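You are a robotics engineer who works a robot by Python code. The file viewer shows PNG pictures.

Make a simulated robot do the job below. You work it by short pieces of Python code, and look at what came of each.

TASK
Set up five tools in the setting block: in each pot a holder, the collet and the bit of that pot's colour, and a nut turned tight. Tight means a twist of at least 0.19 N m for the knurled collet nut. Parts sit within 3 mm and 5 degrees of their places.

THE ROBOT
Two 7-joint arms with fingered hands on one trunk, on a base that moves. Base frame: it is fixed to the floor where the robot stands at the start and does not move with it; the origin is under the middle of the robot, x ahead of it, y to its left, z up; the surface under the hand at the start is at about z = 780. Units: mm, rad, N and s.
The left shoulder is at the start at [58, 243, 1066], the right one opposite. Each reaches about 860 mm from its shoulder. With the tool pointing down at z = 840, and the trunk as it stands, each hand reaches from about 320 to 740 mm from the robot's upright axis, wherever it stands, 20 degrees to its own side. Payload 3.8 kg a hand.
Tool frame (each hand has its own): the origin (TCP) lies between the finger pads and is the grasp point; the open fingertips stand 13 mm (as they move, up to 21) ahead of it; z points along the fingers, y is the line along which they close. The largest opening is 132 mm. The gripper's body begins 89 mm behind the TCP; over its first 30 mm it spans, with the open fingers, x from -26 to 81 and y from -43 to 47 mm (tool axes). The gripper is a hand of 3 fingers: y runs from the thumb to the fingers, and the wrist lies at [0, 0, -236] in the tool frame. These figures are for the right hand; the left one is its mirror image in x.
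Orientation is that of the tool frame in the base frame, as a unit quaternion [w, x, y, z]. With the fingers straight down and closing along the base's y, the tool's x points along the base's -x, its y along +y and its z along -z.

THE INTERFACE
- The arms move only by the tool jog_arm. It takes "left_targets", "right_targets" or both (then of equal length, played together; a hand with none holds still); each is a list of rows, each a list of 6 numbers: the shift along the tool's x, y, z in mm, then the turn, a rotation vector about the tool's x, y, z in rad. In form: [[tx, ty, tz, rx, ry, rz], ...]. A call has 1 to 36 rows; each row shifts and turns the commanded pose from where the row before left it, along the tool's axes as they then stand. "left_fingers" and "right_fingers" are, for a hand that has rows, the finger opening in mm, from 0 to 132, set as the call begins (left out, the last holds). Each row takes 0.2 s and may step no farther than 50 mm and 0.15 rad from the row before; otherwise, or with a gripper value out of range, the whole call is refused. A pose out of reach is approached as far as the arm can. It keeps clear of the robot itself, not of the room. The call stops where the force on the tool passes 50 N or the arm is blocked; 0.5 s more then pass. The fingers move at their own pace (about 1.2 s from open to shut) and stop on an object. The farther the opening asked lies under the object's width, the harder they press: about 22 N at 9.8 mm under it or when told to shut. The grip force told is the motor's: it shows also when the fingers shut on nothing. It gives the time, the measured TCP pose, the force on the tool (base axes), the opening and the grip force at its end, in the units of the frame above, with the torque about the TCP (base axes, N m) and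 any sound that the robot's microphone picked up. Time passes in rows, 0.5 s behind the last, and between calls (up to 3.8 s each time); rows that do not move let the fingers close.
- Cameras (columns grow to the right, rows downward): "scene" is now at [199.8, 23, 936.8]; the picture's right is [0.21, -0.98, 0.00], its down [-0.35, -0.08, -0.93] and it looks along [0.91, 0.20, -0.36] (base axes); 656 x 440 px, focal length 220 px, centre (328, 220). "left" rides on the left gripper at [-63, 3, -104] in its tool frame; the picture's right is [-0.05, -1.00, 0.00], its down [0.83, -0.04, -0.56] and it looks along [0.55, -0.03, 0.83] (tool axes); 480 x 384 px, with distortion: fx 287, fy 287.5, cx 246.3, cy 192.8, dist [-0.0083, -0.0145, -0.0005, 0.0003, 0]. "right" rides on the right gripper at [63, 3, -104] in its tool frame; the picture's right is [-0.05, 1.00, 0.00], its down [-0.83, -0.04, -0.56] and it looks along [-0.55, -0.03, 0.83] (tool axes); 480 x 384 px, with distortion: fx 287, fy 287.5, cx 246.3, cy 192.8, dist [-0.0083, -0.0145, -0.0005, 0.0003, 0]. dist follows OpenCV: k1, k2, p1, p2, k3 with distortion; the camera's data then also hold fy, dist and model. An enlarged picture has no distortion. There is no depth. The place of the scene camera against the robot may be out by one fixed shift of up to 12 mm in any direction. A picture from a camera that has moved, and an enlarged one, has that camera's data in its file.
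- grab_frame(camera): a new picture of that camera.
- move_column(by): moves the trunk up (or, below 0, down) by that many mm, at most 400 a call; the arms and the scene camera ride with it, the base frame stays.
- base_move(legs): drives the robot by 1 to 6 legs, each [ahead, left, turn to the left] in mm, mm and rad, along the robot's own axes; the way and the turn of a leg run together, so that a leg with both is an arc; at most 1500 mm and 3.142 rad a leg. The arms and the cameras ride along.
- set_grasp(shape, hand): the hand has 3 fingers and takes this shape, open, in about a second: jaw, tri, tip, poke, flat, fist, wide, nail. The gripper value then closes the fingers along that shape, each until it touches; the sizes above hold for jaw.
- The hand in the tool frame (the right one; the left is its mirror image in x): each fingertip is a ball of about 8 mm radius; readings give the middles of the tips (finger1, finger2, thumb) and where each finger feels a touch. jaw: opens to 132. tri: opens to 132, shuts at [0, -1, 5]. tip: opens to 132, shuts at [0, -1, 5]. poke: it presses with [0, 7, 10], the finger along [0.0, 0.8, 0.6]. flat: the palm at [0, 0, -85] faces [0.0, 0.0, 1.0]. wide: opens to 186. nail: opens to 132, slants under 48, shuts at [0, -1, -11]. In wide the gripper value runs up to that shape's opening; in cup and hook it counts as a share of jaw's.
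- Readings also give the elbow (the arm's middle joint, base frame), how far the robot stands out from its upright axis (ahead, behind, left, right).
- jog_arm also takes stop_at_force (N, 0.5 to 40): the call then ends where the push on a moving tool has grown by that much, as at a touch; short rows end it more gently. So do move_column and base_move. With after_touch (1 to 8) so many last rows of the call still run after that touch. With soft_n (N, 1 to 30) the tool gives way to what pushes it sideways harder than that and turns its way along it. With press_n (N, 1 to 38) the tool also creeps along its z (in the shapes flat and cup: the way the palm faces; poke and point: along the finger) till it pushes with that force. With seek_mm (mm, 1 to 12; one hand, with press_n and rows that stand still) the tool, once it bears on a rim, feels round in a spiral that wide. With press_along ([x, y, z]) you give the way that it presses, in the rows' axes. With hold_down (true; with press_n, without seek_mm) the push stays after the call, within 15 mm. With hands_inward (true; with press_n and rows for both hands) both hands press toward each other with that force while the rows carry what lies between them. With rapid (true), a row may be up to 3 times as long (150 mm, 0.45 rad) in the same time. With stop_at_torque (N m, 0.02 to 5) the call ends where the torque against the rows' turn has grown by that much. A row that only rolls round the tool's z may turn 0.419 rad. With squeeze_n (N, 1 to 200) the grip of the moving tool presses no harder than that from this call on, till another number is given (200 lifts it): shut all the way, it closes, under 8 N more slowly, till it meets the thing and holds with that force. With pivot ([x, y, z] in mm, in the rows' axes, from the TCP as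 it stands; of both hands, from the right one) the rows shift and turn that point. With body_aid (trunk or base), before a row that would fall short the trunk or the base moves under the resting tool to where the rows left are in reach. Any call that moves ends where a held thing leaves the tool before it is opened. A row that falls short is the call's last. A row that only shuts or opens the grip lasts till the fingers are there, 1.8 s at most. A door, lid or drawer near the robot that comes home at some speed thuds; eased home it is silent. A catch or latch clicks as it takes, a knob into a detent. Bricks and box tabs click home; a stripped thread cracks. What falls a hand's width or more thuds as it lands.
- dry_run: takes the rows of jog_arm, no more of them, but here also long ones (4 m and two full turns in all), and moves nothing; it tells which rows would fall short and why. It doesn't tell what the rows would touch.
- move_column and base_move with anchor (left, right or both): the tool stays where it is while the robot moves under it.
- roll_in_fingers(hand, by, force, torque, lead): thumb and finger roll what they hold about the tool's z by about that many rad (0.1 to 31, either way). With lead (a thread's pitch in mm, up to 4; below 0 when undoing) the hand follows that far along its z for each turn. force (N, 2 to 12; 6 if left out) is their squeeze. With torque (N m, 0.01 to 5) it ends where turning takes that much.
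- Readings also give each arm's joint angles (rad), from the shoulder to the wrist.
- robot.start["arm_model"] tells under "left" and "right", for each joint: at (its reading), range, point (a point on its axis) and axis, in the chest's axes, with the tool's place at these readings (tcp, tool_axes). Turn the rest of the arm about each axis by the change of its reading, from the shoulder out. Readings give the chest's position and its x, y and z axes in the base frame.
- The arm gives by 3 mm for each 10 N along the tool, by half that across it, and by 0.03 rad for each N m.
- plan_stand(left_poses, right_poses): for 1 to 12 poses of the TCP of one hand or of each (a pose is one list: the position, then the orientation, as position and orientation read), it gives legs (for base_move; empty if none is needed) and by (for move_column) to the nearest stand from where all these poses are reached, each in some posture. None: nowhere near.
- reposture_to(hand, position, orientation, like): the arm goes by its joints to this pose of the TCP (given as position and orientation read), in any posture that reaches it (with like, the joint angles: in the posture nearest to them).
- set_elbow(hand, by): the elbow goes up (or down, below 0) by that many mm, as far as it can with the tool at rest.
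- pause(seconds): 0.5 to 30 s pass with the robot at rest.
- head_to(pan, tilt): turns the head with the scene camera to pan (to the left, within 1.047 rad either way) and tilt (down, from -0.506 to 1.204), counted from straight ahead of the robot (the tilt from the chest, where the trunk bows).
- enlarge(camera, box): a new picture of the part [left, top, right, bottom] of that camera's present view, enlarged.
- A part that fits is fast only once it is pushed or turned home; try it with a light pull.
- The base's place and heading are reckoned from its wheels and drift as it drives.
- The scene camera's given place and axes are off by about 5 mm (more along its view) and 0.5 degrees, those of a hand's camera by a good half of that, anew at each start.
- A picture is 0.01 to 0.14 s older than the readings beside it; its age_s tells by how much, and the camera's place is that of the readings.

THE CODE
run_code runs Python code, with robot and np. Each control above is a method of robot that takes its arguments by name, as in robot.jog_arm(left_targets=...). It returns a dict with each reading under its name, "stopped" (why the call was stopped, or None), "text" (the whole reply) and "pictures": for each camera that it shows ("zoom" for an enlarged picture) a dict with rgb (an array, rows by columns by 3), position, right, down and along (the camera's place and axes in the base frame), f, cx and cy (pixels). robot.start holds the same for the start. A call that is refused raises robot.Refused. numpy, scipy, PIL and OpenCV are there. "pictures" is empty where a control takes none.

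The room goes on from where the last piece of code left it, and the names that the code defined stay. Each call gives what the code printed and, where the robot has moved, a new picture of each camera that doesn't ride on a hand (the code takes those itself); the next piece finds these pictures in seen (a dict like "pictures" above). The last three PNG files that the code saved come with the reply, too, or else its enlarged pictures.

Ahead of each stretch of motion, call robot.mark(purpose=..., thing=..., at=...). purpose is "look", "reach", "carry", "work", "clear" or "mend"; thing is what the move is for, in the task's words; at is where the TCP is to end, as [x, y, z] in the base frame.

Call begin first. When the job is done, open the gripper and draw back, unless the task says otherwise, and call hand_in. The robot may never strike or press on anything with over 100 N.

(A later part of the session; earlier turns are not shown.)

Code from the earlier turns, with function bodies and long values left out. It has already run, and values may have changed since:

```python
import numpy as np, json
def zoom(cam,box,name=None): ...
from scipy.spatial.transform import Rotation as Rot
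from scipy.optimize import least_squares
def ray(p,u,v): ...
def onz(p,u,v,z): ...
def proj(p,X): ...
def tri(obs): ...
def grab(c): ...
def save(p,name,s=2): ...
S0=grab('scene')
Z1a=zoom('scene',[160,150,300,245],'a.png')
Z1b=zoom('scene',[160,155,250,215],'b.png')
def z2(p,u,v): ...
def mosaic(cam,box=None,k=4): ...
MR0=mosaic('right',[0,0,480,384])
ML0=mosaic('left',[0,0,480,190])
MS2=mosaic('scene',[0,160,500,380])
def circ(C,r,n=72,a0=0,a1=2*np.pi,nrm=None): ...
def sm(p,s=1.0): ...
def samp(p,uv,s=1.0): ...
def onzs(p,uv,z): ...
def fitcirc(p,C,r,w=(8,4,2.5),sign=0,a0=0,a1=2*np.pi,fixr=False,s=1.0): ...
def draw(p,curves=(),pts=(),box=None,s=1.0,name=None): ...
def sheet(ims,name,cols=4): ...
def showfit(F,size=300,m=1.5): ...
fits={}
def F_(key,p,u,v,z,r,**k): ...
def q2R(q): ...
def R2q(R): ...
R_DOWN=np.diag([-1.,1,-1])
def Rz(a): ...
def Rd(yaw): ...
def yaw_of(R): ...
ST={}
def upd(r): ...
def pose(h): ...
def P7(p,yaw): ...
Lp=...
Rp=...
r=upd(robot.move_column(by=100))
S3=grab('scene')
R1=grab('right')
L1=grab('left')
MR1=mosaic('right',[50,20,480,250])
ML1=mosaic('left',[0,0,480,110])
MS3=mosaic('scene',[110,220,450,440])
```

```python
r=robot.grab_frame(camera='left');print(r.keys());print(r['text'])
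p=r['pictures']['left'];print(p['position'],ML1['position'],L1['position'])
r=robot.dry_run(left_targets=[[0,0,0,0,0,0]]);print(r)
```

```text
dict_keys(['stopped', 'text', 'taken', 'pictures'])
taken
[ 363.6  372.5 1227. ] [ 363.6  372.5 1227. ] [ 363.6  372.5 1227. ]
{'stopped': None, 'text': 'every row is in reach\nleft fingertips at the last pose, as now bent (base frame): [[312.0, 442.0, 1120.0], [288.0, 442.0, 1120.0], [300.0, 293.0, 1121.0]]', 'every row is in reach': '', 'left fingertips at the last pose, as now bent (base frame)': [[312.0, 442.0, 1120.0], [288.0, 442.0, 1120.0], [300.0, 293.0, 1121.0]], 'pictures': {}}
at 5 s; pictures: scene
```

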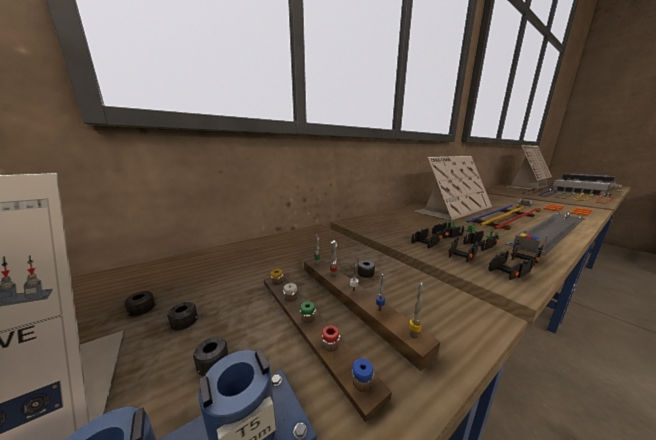

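```python
def mount(h):
    s=1 if h=='right' else -1
    c3,s3=np.cos(0.0521),np.sin(0.0521); st=0.5548; ct=np.sqrt(1-st*st)
    al=np.array([-s*st*c3,-st*s3,ct]); ri=np.array([-s3,s*c3,0]); dn=np.cross(al,ri)
    return np.array([s*63.4,3.3,-104.0]),np.stack([ri,dn,al],1)
def camR(p):
    R=np.stack([p['right'],p['down'],p['along']],1); U,_,V=np.linalg.svd(R); return U@V
def tool_from(p,h):
    t,M=mount(h); R=camR(p)@M.T; return np.array(p['position'])-R@t,R
print(tool_from(MR0,'right')[0],tool_from(ML0,'left')[0],tool_from(MR1,'right')[0],tool_from(ML1,'left')[0])
for M,c in((MR0,'right'),(MR1,'right'),(ML0,'left'),(ML1,'left'),(MS2,'scene'),(MS3,'scene')): M['cam']=c;M['stand']=0
for n,(u,v) in zip(['T5','T4','T3','T2','T1'],[(640,370),(861,333),(1091,294),(1330,254),(1578,212)]): F_((n,'R1'),MR1,u,v,871,16.3,sign=1)
for n,(u,v) in zip(['T1','T2','T3'],[(1156,98),(1513,71),(1876,42)]): F_((n,'L1'),ML1,u,v,871,16.3,sign=1,w=(12,6,3))
F_(('T5','S3'),MS3,503,635,875,16.3,sign=1,w=(12,6,3))
F_(('H1','L1'),ML1,279,313,907,13,sign=1,w=(6,4,2))
for n,a,b,c,d in [('n1',(931,720),(733,552),(401,510),None),('n2',(1031,904),(821,725),(286,355),None),('n3',(1172,1008),(946,824),(113,307),(490,272))]:
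    F_((n,'R0'),MR0,*a,807,8.5,sign=1,w=(4,3,2));F_((n,'R1'),MR1,*b,807,8.5,sign=1,w=(4,3,2));F_((n,'S3'),MS3,*c,811,8.5,sign=1,w=(4,3,2))
    if d:F_((n,'S2'),MS2,*d,811,8.5,sign=1,w=(3,2,2))
F_(('n4','S3'),MS3,1025,175,811,8.5,sign=1,w=(3,2,2));F_(('n4','S2'),MS2,1463,200,811,8.5,sign=1,w=(3,2,2))
for n,r_,a,b,c,d in [('cB',3.6,(482,464),(351,319),(1011,587),(1448,420)),('cR',6.6,(549,617),(404,456),(883,447),(1308,338)),('cG',4.6,(605,752),(449,578),(791,344),(1210,281)),('cY',5.6,(699,968),(524,782),(667,208),(1084,209))]:
    F_((n,'R0'),MR0,*a,822,r_,sign=1,w=(3,2,2));F_((n,'R1'),MR1,*b,822,r_,sign=1,w=(3,2,2));F_((n,'S3'),MS3,*c,826,r_,sign=1,w=(3,2,2));F_((n,'S2'),MS2,*d,826,r_,sign=1,w=(2,2,1.5))
sheet([showfit(F,160,2) for F in list(fits.values())[7:]],'a.png',8)
```

```text
[ 303.27   26.16 1150.34] [ 299.72  367.86 1024.69] [ 306.64   25.52 1246.39] [ 299.7   369.64 1123.3 ]
('T5', 'R1') [389.63 -41.88 871.  ] 16.29 [640.4  371.62] 0.02 90
('T4', 'R1') [378.66  52.56 871.  ] 16.28 [861.66 334.29] 0.01 90
('T3', 'R1') [367.67 147.09 871.  ] 16.32 [1091.35  295.52] 0.01 90
('T2', 'R1') [356.69 241.75 871.  ] 16.34 [1330.07  255.27] 0.0 90
('T1', 'R1') [345.71 336.5  871.  ] 16.36 [1578.25  213.46] 0.01 90
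('T1', 'L1') [348.55 329.93 871.  ] 16.36 [1154.9    99.34] 0.03 90
('T2', 'L1') [360.27 235.2  871.  ] 16.39 [1512.24   69.6 ] 0.01 75
('T3', 'L1') [372.03 140.18 871.  ] 16.42 [1880.68   38.96] 0.05 48
('T5', 'S3') [377.3  -49.72 875.  ] 16.21 [504.67 632.42] 0.22 90
('H1', 'L1') [288.84 562.94 907.  ] 12.68 [281.09 313.15] 0.03 90
('n1', 'R0') [504.98 -15.06 807.  ] 9.48 [931.5  721.57] 0.02 90
('n1', 'R1') [507.85 -13.89 807.  ] 9.42 [733.41 553.02] 0.03 90
('n1', 'S3') [496.92 -22.53 811.  ] 9.51 [400.44 510.29] 0.05 90
('n2', 'R0') [618.36  27.46 807.  ] 9.46 [1031.63  905.49] 0.01 90
('n2', 'R1') [621.36  28.73 807.  ] 9.41 [821.18 725.5 ] 0.03 90
('n2', 'S3') [610.27  19.06 811.  ] 9.44 [286.03 356.06] 0.02 90
('n3', 'R0') [697.4  102.88 807.  ] 9.45 [1172.15 1009.22] 0.02 90
('n3', 'R1') [700.42 104.21 807.  ] 9.43 [947.19 825.06] 0.03 90
('n3', 'S3') [689.41  93.7  811.  ] 9.45 [113.41 307.61] 0.13 90
('n3', 'S2') [699.63  96.16 811.  ] 9.51 [485.45 273.07] 0.19 90
('n4', 'S3') [ 584.49 -368.46  811.  ] 9.17 [1025.61  175.04] 0.25 90
('n4', 'S2') [ 591.13 -375.8   811.  ] 9.3 [1465.02  199.66] 0.23 90
('cB', 'R0') [ 370.62 -179.16  822.  ] 3.28 [481.85 464.73] 0.24 85
('cB', 'R1') [ 374.   -178.21  822.  ] 3.33 [351.87 319.67] 0.24 88
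('cB', 'S3') [ 360.82 -186.34  826.  ] 4.04 [1012.08  586.35] 0.19 84
('cB', 'S2') [ 359.59 -187.68  826.  ] 4.13 [1449.52  419.25] 0.2 90
('cR', 'R0') [ 437.8  -171.33  822.  ] 6.24 [548.69 620.04] 0.23 87
('cR', 'R1') [ 441.19 -170.35  822.  ] 6.36 [403.59 458.23] 0.25 90
('cR', 'S3') [ 426.66 -178.45  826.  ] 6.1 [883.04 447.11] 0.2 84
('cR', 'S2') [ 426.88 -180.44  826.  ] 7.09 [1308.33  337.12] 0.23 90
('cG', 'R0') [ 504.88 -163.62  822.  ] 4.27 [605.58 752.71] 0.22 86
('cG', 'R1') [ 508.46 -162.67  822.  ] 4.35 [448.61 579.79] 0.22 89
('cG', 'S3') [ 494.57 -171.78  826.  ] 5.05 [790.59 342.8 ] 0.23 90
('cG', 'S2') [ 494.17 -173.3   826.  ] 5.07 [1210.73  280.17] 0.23 90
('cY', 'R0') [ 639.38 -148.    822.  ] 5.22 [698.29 968.32] 0.25 90
('cY', 'R1') [ 643.29 -147.35  822.  ] 5.44 [523.75 783.1 ] 0.26 90
('cY', 'S3') [ 626.68 -156.7   826.  ] 4.89 [666.69 208.26] 0.23 90
('cY', 'S2') [ 628.13 -157.54  826.  ] 5.15 [1081.81  207.07] 0.48 81
at 5 s; pictures: a.png
```

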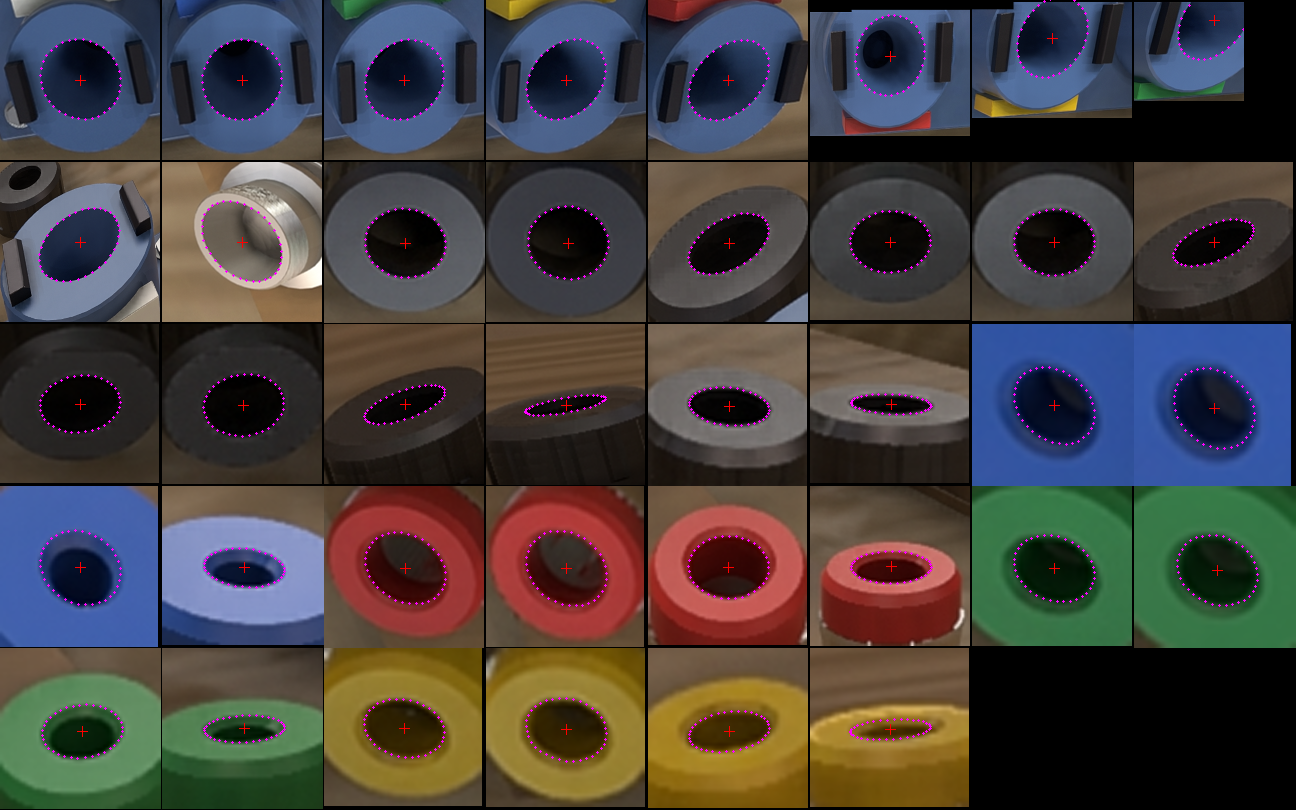

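```python
robot.mark(purpose='reach',thing='holders',at=[340,518,1124])
r=upd(robot.base_move(legs=[[40,150,0]]))
print(r['text'])
robot.mark(purpose='look',thing='holders',at=[340,518,1124])
r=upd(robot.head_to(pan=0.45,tilt=0.65))
print(r['text'])
S4=grab('scene');R2=grab('right');L2=grab('left')
print(tool_from(R2,'right')[0],tool_from(L2,'left')[0],S4['position'])
save(R2,'a.png');save(L2,'b.png');save(S4,'c.png')
```

```text
time_s: 7.2
left_position: [340.0, 517.9, 1125.6]
left_orientation: [0.001, 0.001, 1.0, 0.001]
left_contact_force: [-0.3, -0.1, 0.2]
left_moment: [0.02, -0.02, 0.02]
left_grip_width: 131.8
left_finger_force: 0.1
left_shape: jaw
left_fingertips: [[-12.6, 73.6, 5.0], [11.3, 74.7, 5.5], [-0.4, -75.3, 3.7]]
left_joint angles: [0.157, 2.007, 0.374, 2.08, -1.016, 1.655, -0.909]
left_elbow: [92.5, 681.2, 1321.4]
right_position: [342.2, 174.7, 1250.6]
right_orientation: [0.001, 0.0, 1.0, 0.0]
right_contact_force: [-0.2, -0.3, -1.0]
right_moment: [0.01, 0.0, 0.01]
right_grip_width: 132.0
right_finger_force: 0.0
right_shape: jaw
right_fingertips: [[12.1, 73.8, 4.5], [-11.3, 75.2, 4.2], [0.5, -75.2, 4.0]]
right_joint angles: [2.098, 0.557, -0.846, 1.614, -1.08, 2.012, -2.985]
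right_elbow: [357.8, -90.7, 1346.7]
trunk travel left (down, up): [-476.0, 6.0]
robot x, y, heading: [37.4, 151.9, 0.004]
stands out: [389.0, 280.0, 607.0, 314.0]
chest position: [27.5, 149.8, 1179.5]
chest axes: [[0.9886, 0.0001, -0.1507], [0.0, 1.0, 0.0008], [0.1507, -0.0008, 0.9886]]
head pan, tilt: [-0.501, 0.302]
time_s: 8.8
left_position: [339.7, 518.8, 1125.2]
left_orientation: [0.001, 0.001, 1.0, 0.001]
left_contact_force: [-0.8, -0.7, -1.2]
left_moment: [-0.02, -0.02, -0.01]
left_grip_width: 131.8
left_finger_force: 0.0
left_shape: jaw
left_fingertips: [[-12.6, 73.6, 5.0], [11.3, 74.7, 5.5], [-0.4, -75.3, 3.7]]
left_joint angles: [0.157, 2.007, 0.374, 2.08, -1.016, 1.656, -0.909]
left_elbow: [94.7, 680.5, 1318.6]
right_position: [343.8, 175.9, 1251.2]
right_orientation: [0.001, 0.0, 1.0, 0.0]
right_contact_force: [-1.0, -0.5, 0.0]
right_moment: [-0.02, -0.01, -0.01]
right_grip_width: 132.0
right_finger_force: 0.1
right_shape: jaw
right_fingertips: [[12.1, 73.8, 4.5], [-11.3, 75.2, 4.2], [0.5, -75.2, 4.0]]
right_joint angles: [2.098, 0.557, -0.846, 1.614, -1.08, 2.012, -2.985]
right_elbow: [357.8, -90.7, 1346.7]
trunk travel left (down, up): [-476.0, 6.0]
robot x, y, heading: [37.5, 152.4, 0.004]
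stands out: [389.0, 280.0, 608.0, 313.0]
chest position: [28.1, 151.9, 1177.9]
chest axes: [[0.9885, 0.0, -0.1511], [0.0, 1.0, 0.0], [0.1511, 0.0, 0.9885]]
head pan, tilt: [0.449, 0.649]
[ 344.15  177.11 1250.8 ] [ 338.73  520.36 1124.51] [ 237.3  194.6 1039.7]
at 9 s; pictures: scene, a.png, b.png, c.png
```

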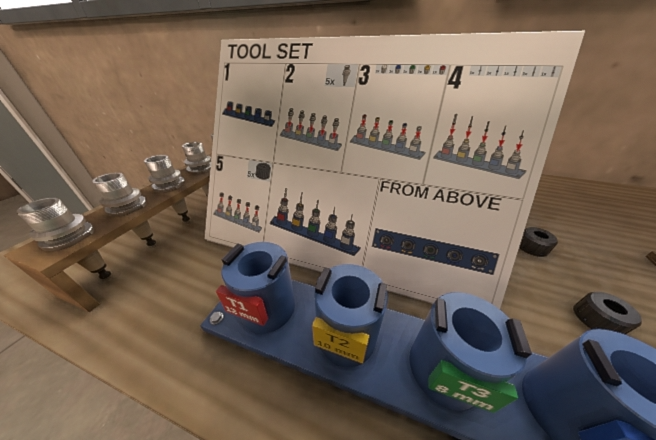

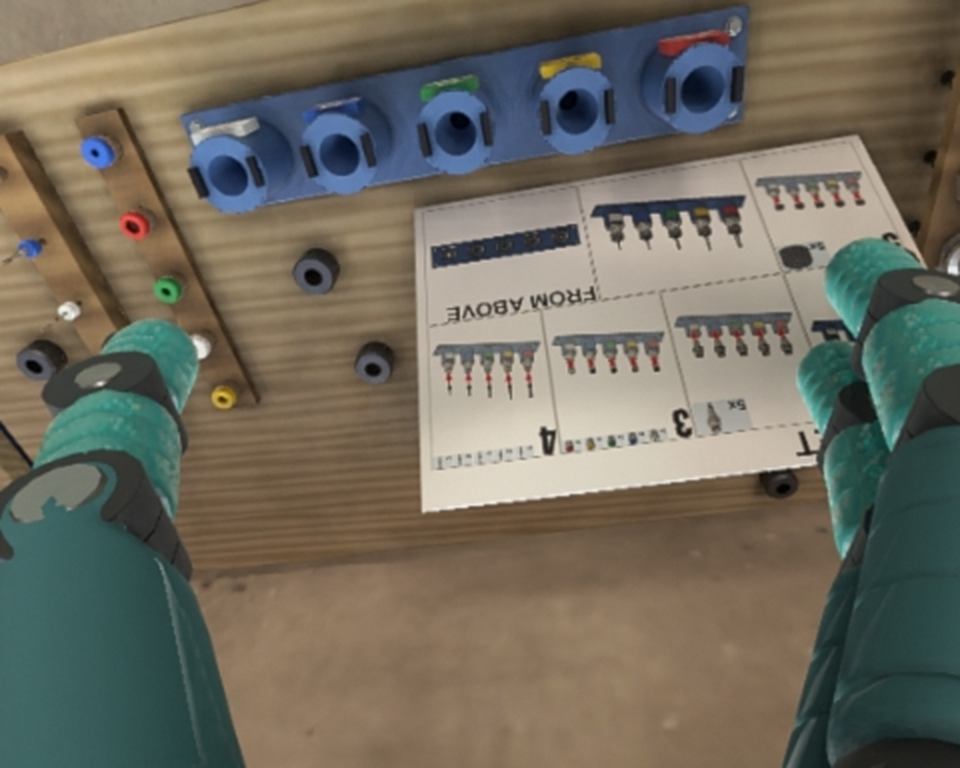

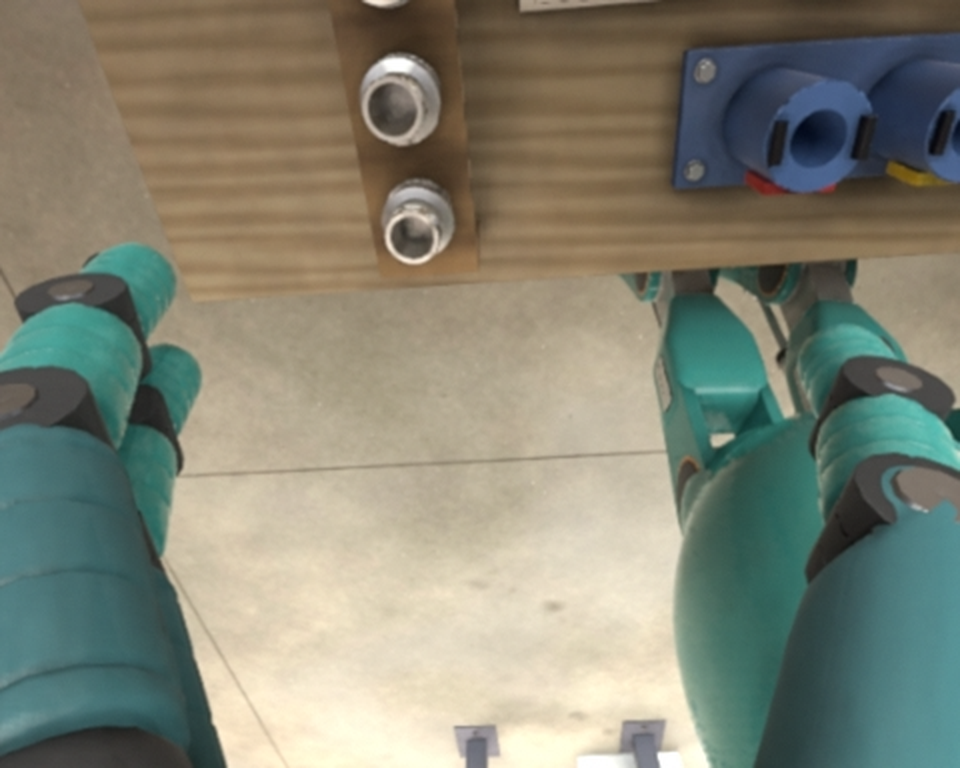

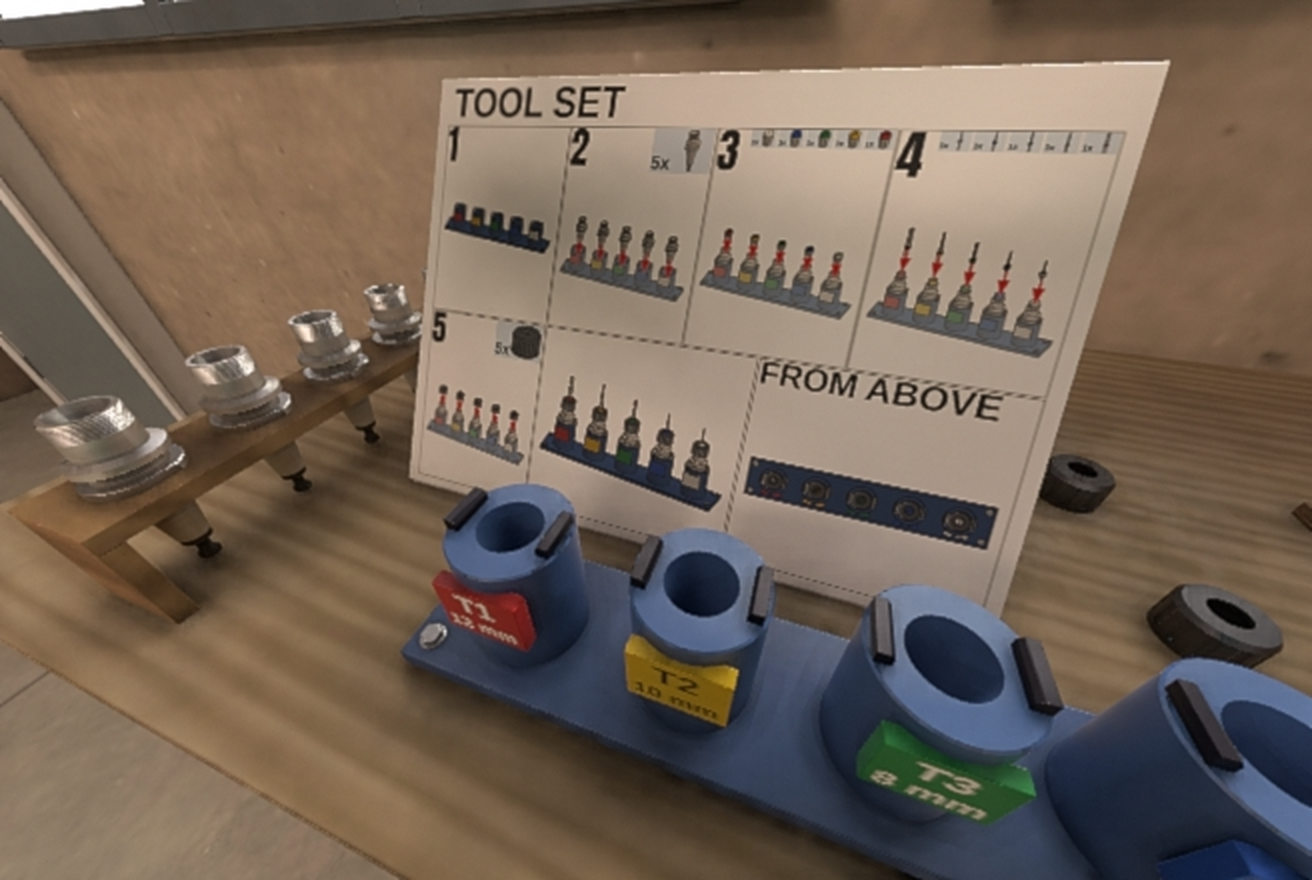

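```python
MR2=mosaic('right',[0,0,480,270]);ML2=mosaic('left',[150,0,480,150]);MS4=mosaic('scene',[0,110,656,420])
for M in (MR2,ML2,MS4): M['stand']=1
save(MR2,'a.png',1);save(ML2,'b.png',1);save(MS4,'c.png',0.75)
print(onz(R2,390,243,807))
```

```text
[822.21 526.49 807.  ]
at 9 s; pictures: a.png, b.png, c.png
```

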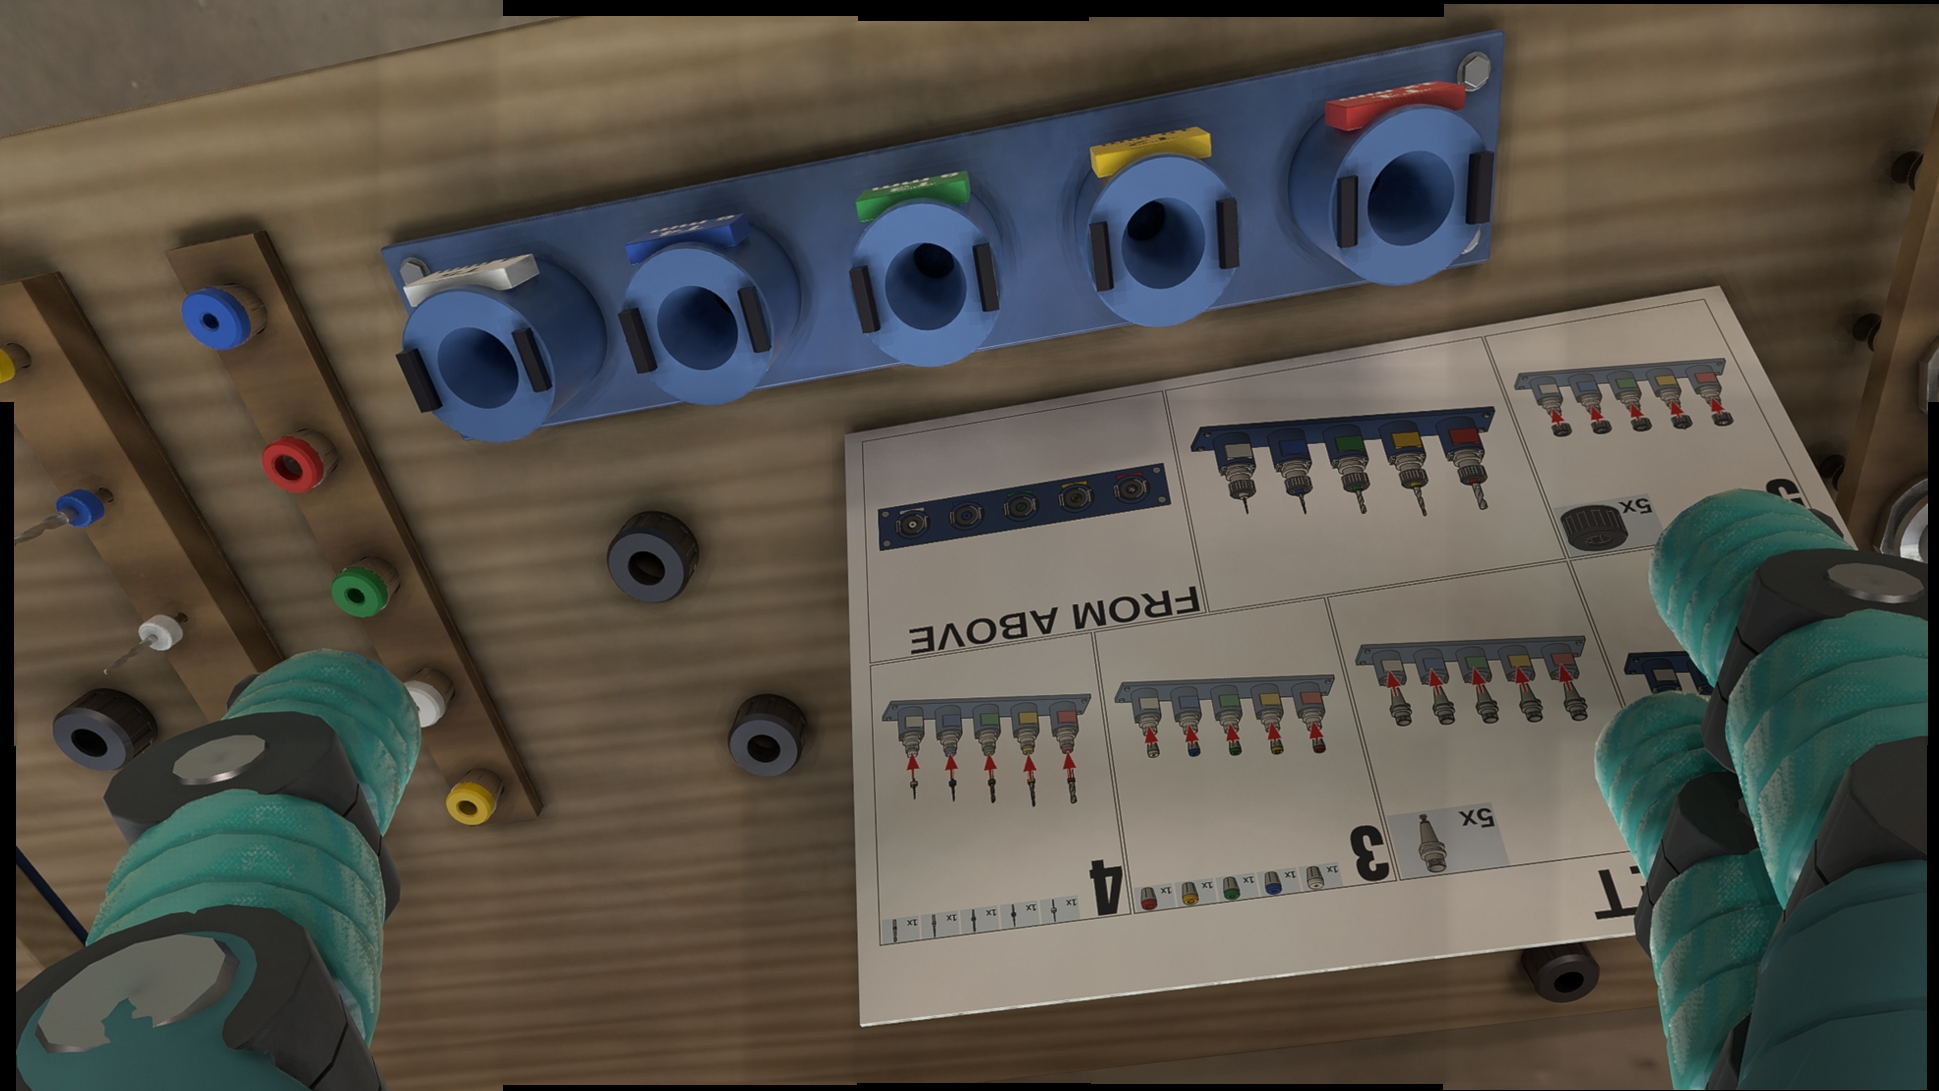

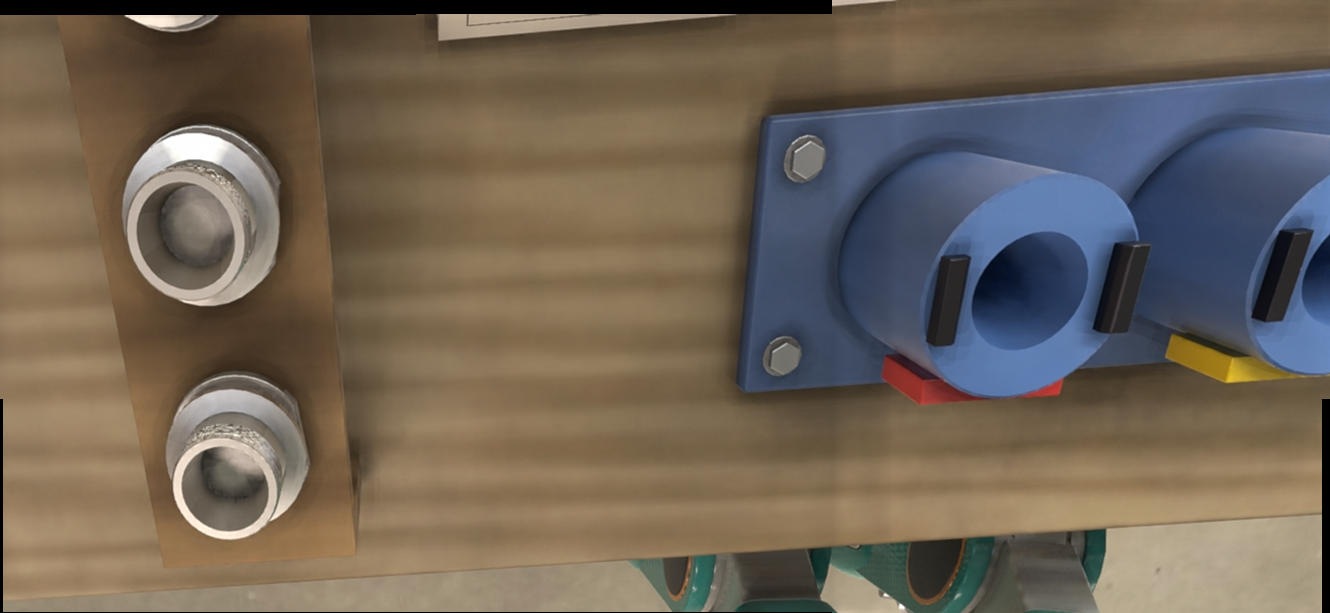

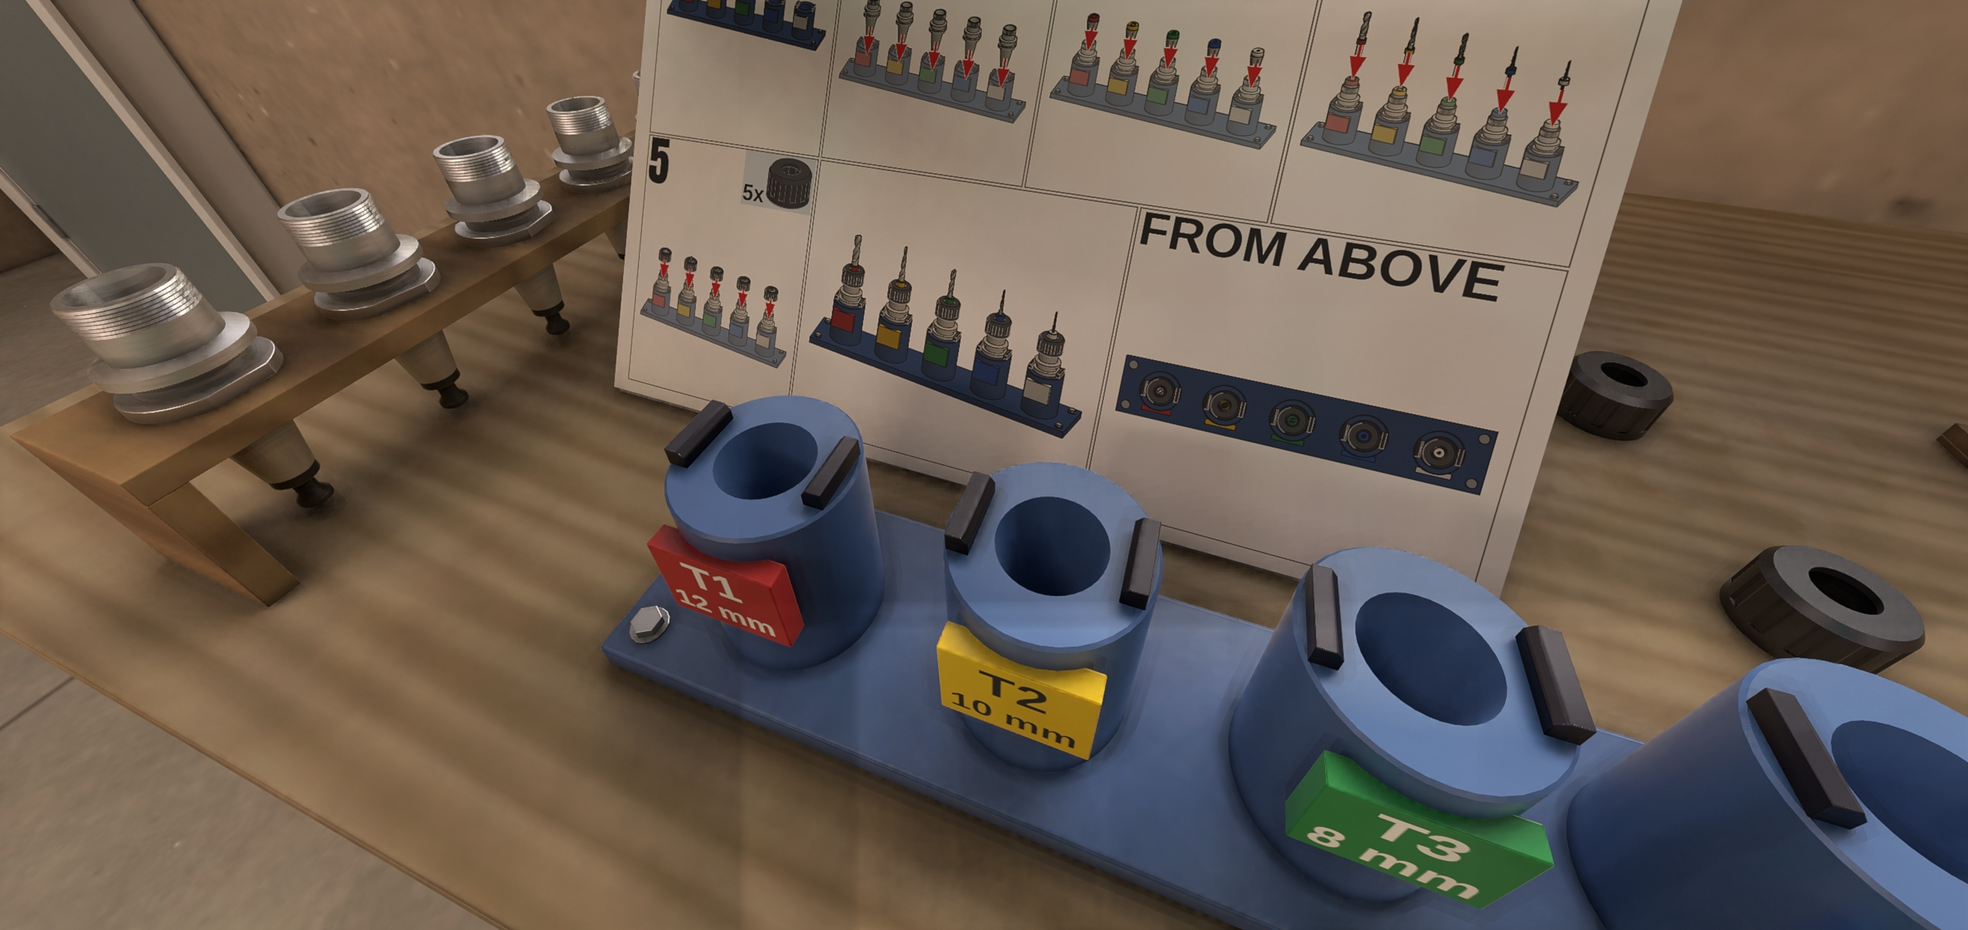

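```python
for n,(u,v) in zip(['T5','T4','T3','T2','T1'],[(477,368),(697,327),(925,286),(1163,243),(1410,198)]): F_((n,'R2'),MR2,u,v,871,16.3,sign=1)
F_(('T1','L2'),ML2,1030,291,871,16.3,sign=1);F_(('H1','L2'),ML2,225,490,907,12.7,sign=1,w=(4,3,2));F_(('H2','L2'),ML2,185,237,907,12.7,sign=1,w=(4,3,2))
for n,(u,v) in zip(['T1','T2','T3'],[(765,459),(1052,543),(1428,655)]): F_((n,'S4'),MS4,u/.75,v/.75,875,16.3,sign=1,w=(14,6,3))
for n,(u,v) in dict(n1=(646,568),n2=(764,748),n4=(89,742),n5=(1568,981)).items(): F_((n,'R2'),MR2,u,v,807,9.4,sign=1,w=(4,3,2))
F_(('n1','S4'),MS4,1846/.75,590/.75,811,9.4,sign=1,w=(6,3,2));F_(('n2','S4'),MS4,1624/.75,374/.75,811,9.4,sign=1,w=(4,3,2))
VIEWS=dict(R0=MR0,R1=MR1,R2=MR2,L0=ML0,L1=ML1,L2=ML2,S2=MS2,S3=MS3,S4=MS4)
def cls(n): return {'T':'T','H':'H','n':'n','c':'c'}.get(n[0],n)
def apply(p,cam,view,stand,shift):
    R=camR(p);o=np.array(p['position'],float)
    o=o+R@cam[:3]; R=R@Rot.from_rotvec(cam[3:]).as_matrix()
    if p['cam']=='scene': o=o+Rz(p.get('head',0))@shift
    o=o+view[:3]; R=Rot.from_rotvec(view[3:]).as_matrix()@R
    c=np.array([365,146,0.]); Q=Rz(stand[2]); o=Q@(o-c)+c+np.array([stand[0],stand[1],0]); R=Q@R
    q={k:v for k,v in p.items() if k in('rgb','f','cx','cy','fy','dist','cam') or k.startswith('_sm')}
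    q.update(position=o,right=R[:,0],down=R[:,1],along=R[:,2]); return q
def BA(refstand,extra=None,verbose=True):
    keys=[k for k in fits if k[0][0]!='c' and k[1] in VIEWS]
    names=sorted({k[0] for k in keys if k[0][0]!='T'}); vs=sorted({k[1] for k in keys}); stands=sorted({VIEWS[v]['stand'] for v in vs})
    P={};x0=[];sig=[]
    def add(n,v,s):
        P[n]=slice(len(x0),len(x0)+len(v));x0.extend(v);sig.extend(s)
    for c in('left','right'): add(c,[0]*6,[2]*3+[.004]*3)
    add('scene',[0]*6,[4]*3+[.007]*3);add('shift',[0]*3,[6]*3)
    for v in vs: add('v'+v,[0]*6,[.8]*3+[.002]*3)
    for s in stands: add('s%d'%s,[0]*3,[1e-3,1e-3,1e-6] if s==refstand else [8,8,.02])
    add('block',[365,146,871,.115,95],[50,50,50,1,.3])
    add('rT',[16.3],[1]);add('rn',[9.45],[1]);add('rH',[12.7],[1]);add('zn',[807],[20]);add('zH',[907],[20])
    for n in names: add(n,list(next(fits[k]['C'][:2] for k in keys if k[0]==n)),[100,100])
    x0=np.array(x0,float);sig=np.array(sig,float)
    def pts(x):
        b=x[P['block']];o={}
        for i in range(1,6): o['T%d'%i]=np.array([b[0]-np.sin(b[3])*b[4]*(3-i),b[1]+np.cos(b[3])*b[4]*(3-i),b[2]])
        for n in names: o[n]=np.r_[x[P[n]],x[P['z'+cls(n)]]]
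        return o
    def cams(x): return {v:apply(VIEWS[v],x[P[VIEWS[v]['cam']]],x[P['v'+v]],x[P['s%d'%VIEWS[v]['stand']]],x[P['shift']]) for v in vs}
    def res(y):
        x=x0+y*sig;X=pts(x);C=cams(x);o=[]
        for k in keys:
            F=fits[k];q=C[k[1]]
            o+=list((proj(q,X[k[0]])[0]-F['uv'])/0.4)
            o.append(np.log((x[P['r'+cls(k[0])]][0]/np.linalg.norm(X[k[0]]-q['position']))/(F['r']/np.linalg.norm(F['C']-F['p']['position'])))/0.005)
        if extra: o+=list(extra(x,P,X))
        return np.r_[o,y]
    so=least_squares(res,np.zeros(len(x0)),loss='soft_l1',f_scale=2);x=x0+so.x*sig
    sd=np.sqrt(np.diag(np.linalg.inv(so.jac.T@so.jac)))*sig
    if verbose:
        for n,s in P.items(): print(n,np.round(x[s],4).tolist(),'+-',np.round(sd[s],3).tolist())
        rr=so.fun[:3*len(keys)].reshape(-1,3);print('rms',rr.std(0),[(k,r_) for k,r_ in zip(keys,rr) if abs(r_).max()>2.5])
    return {n:x[s] for n,s in P.items()},pts(x),cams(x)
CAL,PT,CV=BA(1);print(PT)
```

```text
('T5', 'R2') [387.36 -42.74 871.  ] 16.3 [478.33 368.82] 0.03 90
('T4', 'R2') [376.39  51.75 871.  ] 16.32 [697.68 328.99] 0.01 90
('T3', 'R2') [365.4  146.26 871.  ] 16.3 [925.84 287.5 ] 0.02 90
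('T2', 'R2') [354.43 240.83 871.  ] 16.31 [1163.42  244.37] 0.01 90
('T1', 'R2') [343.44 335.39 871.  ] 16.32 [1410.86  199.37] 0.04 90
('T1', 'L2') [346.88 330.31 871.  ] 16.33 [1029.43  292.47] 0.02 90
('H1', 'L2') [287.32 564.49 907.  ] 12.68 [225.26 489.93] 0.02 82
('H2', 'L2') [354.22 572.93 907.  ] 12.7 [185.96 237.28] 0.01 90
('T1', 'S4') [338.81 322.82 875.  ] 16.62 [1021.47  611.68] 0.25 90
('T2', 'S4') [349.52 226.59 875.  ] 16.66 [1402.91  723.88] 0.02 90
('T3', 'S4') [360.23 130.03 875.  ] 16.7 [1904.24  871.54] 0.01 90
('n1', 'R2') [505.14 -15.69 807.  ] 9.46 [646.4  568.48] 0.02 90
('n2', 'R2') [618.48  26.88 807.  ] 9.43 [763.68 748.73] 0.0 90
('n4', 'R2') [ 595.28 -360.28  807.  ] 9.44 [ 89.26 743.01] 0.02 90
('n5', 'R2') [827.69 532.26 807.  ] 9.44 [1568.96  982.25] 0.04 90
('n1', 'S4') [503.64 -38.2  811.  ] 9.82 [2460.79  786.87] 0.04 90
('n2', 'S4') [620.46   4.58 811.  ] 9.76 [2165.21  499.05] 0.23 90
left [-1.0331, 1.0573, 0.5325, -0.0024, -0.0056, 0.0036] +- [1.645, 1.635, 1.55, 0.004, 0.003, 0.003]
right [-1.5061, 0.8638, 0.4674, -0.0005, -0.0016, -0.0023] +- [1.653, 1.613, 1.537, 0.002, 0.002, 0.002]
scene [-2.6612, -1.6922, 8.2489, 0.0007, -0.0085, -0.0027] +- [1.782, 3.137, 2.082, 0.002, 0.003, 0.002]
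shift [2.8513, 5.0598, -2.5029] +- [2.112, 2.425, 3.606]
vL0 [0.1895, 0.7415, 0.7623, 0.0001, -0.0003, -0.0008] +- [0.656, 0.662, 0.678, 0.002, 0.002, 0.001]
vL1 [-0.6626, -0.296, -0.6215, 0.0011, 0.0015, -0.0002] +- [0.717, 0.645, 0.618, 0.002, 0.002, 0.001]
vL2 [0.2323, -0.2315, -0.0864, -0.0007, -0.0005, -0.0004] +- [0.732, 0.733, 0.686, 0.002, 0.002, 0.002]
vR0 [1.1841, -0.0783, 0.1024, -0.0001, -0.0011, 0.0004] +- [0.705, 0.62, 0.539, 0.001, 0.001, 0.001]
vR1 [-0.6346, -0.3239, 0.3173, -0.0008, 0.0014, -0.0006] +- [0.677, 0.636, 0.547, 0.001, 0.001, 0.001]
vR2 [-0.2194, 0.1613, -0.4094, 0.0003, -0.0003, 0.0005] +- [0.726, 0.72, 0.55, 0.001, 0.001, 0.002]
vS2 [0.8432, 0.4248, -0.2796, -0.0004, 0.0007, -0.0001] +- [0.697, 0.593, 0.589, 0.001, 0.001, 0.001]
vS3 [-0.7681, -0.4044, 0.8592, -0.0, -0.0013, 0.0001] +- [0.69, 0.597, 0.65, 0.001, 0.001, 0.001]
vS4 [-0.0042, 0.0645, -0.5559, -0.0001, 0.0007, 0.0005] +- [0.782, 0.768, 0.638, 0.002, 0.001, 0.002]
s0 [-0.8678, 0.4474, 0.0005] +- [0.997, 0.985, 0.002]
s1 [-0.0, -0.0, -0.0] +- [0.001, 0.001, 0.0]
block [366.3194, 143.8687, 871.697, 0.1175, 94.9941] +- [1.854, 1.807, 1.796, 0.003, 0.248]
rT [16.2985] +- [0.046]
rn [9.3736] +- [0.03]
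rH [12.7541] +- [0.083]
zn [810.869] +- [1.941]
zH [905.6593] +- [2.376]
H1 [285.3451, 566.7714] +- [2.013, 1.837]
H2 [352.6638, 574.7979] +- [1.894, 1.833]
n1 [505.0528, -16.7054] +- [2.164, 2.041]
n2 [617.5665, 25.7165] +- [2.309, 2.097]
n3 [695.7979, 100.7651] +- [2.453, 2.131]
n4 [595.7198, -359.9236] +- [2.894, 2.839]
n5 [823.5939, 527.4445] +- [3.025, 2.523]
rms [0.22 0.11 1.43] [(('n3', 'S2'), array([0.34, 0.06, 2.69])), (('n4', 'S3'), array([ 0.47, -0.07,  5.42])), (('n4', 'S2'), array([-0.49,  0.01,  6.63])), (('n1', 'S4'), array([ 0.11, -0.  , -2.6 ]))]
{'T1': array([344.05, 332.55, 871.7 ]), 'T2': array([355.19, 238.21, 871.7 ]), 'T3': array([366.32, 143.87, 871.7 ]), 'T4': array([377.45,  49.53, 871.7 ]), 'T5': array([388.59, -44.81, 871.7 ]), 'H1': array([285.35, 566.77, 905.66]), 'H2': array([352.66, 574.8 , 905.66]), 'n1': array([505.05, -16.71, 810.87]), 'n2': array([617.57,  25.72, 810.87]), 'n3': array([695.8 , 100.77, 810.87]), 'n4': array([ 595.72, -359.92,  810.87]), 'n5': array([823.59, 527.44, 810.87])}
at 9 s; pictures: none, as the robot has not moved
```

```python
def hz(p,u,v,C,r=None):
    # height at which a ray passes the vertical axis through C, and its miss distance
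    o,d=ray(p,u,v); t=((np.array(C[:2])-o[:2])@d[:2])/(d[:2]@d[:2]); X=o+t*d
    return round(X[2],1),round(float(np.cross(d[:2]/np.linalg.norm(d[:2]),X[:2]-C[:2])),1)
def cor(p,cam=None,view=None):
    q=dict(p); q['cam']=cam or p['cam']
    return apply(q,CAL[q['cam']],np.zeros(6) if view is None else view,CAL.get('s%d'%p.get('stand',1),np.zeros(3)),CAL['shift'])
Z1b['stand']=0;Z1a['stand']=0
zb=cor(Z1b,'scene');za=cor(Z1a,'scene')
for nm,uv in dict(topL=(174,121),topR=(315,118),thrL=(179,167),thrR=(323,160),noseL=(190,220),noseR=(330,212),uflL=(164,232),uflL2=(167,248),uflR=(359,219),uflR2=(361,233),grL=(194,270),grR=(345,262),lflL=(170,283),lflL2=(173,301),lflR=(372,270),lflR2=(373,287)).items(): print(nm,hz(zb,*uv,PT['H1']))
for nm,uv in dict(tL=(155,262),tR=(223,255),bL=(177,330),bR=(222,327),sL=(190,365),sR=(224,362),end=(207,375)).items(): print(nm,hz(za,*uv,PT['H1']))
q=CV['L0']
for z,pp in((860,[(210,312),(262,402)]),(865,[(201,315),(248.5,407.5)])):
    a,b=[onz(q,*x,z) for x in pp];print(a,b,np.linalg.norm(a-b),np.arctan2(*(a-b)[1::-1]),(a+b)/2-PT['H1'])
# keys of T1 in L0
for uv in [(1098,218),(1096,82),(1305,198),(1312,62),(1066,220),(1063,84),(1345,200),(1356,60)]:
    d=Rz(-.1175)@(onz(q,*uv,871.7)-PT['T1']);d2=Rz(-.1175)@(onz(q,*uv,877.7)-PT['T1']);print(uv,d[:2],d2[:2])
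Za=zoom('scene',[0,180,110,254],'a.png');Zb=zoom('scene',[85,135,215,222],'b.png')
draw(ML2,box=[100,100,350,560],s=2.5,name='c.png');
```

```text
topL (np.float64(906.3), 17.2)
topR (np.float64(905.8), -13.8)
thrL (np.float64(895.0), 18.0)
thrR (np.float64(894.9), -14.1)
noseL (np.float64(881.6), 17.8)
noseR (np.float64(881.4), -13.7)
uflL (np.float64(879.1), 23.9)
uflL2 (np.float64(875.0), 23.9)
uflR (np.float64(879.1), -20.2)
uflR2 (np.float64(875.4), -20.2)
grL (np.float64(868.9), 19.0)
grR (np.float64(867.9), -15.3)
lflL (np.float64(866.1), 24.7)
lflL2 (np.float64(861.4), 24.8)
lflR (np.float64(865.3), -21.4)
lflR2 (np.float64(860.7), -21.0)
tL (np.float64(839.8), 13.8)
tR (np.float64(839.7), -11.3)
bL (np.float64(809.5), 10.5)
bR (np.float64(808.1), -6.3)
sL (np.float64(793.2), 8.1)
sR (np.float64(792.3), -4.8)
end (np.float64(787.5), 2.5)
[299.45 549.85 860.  ] [279.66 544.45 860.  ] 20.507631321761913 0.2662787258593548 [  4.21 -19.62 -45.66]
[299.86 548.79 865.  ] [279.75 544.82 865.  ] 20.49789272863024 0.1951316701766383 [  4.46 -19.96 -40.66]
(1098, 218) [-12.41  20.94] [-11.62  21.35]
(1096, 82) [11.56 20.8 ] [11.8  21.21]
(1305, 198) [-11.74 -21.46] [-10.96 -20.07]
(1312, 62) [ 11.86 -20.94] [ 12.09 -19.55]
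(1066, 220) [-12.32  27.56] [-11.52  27.81]
(1063, 84) [11.69 27.23] [11.92 27.49]
(1345, 200) [-12.7  -29.67] [-11.9  -28.09]
(1356, 60) [ 11.58 -29.38] [ 11.81 -27.8 ]
at 9 s; pictures: a.png, b.png, c.png
```

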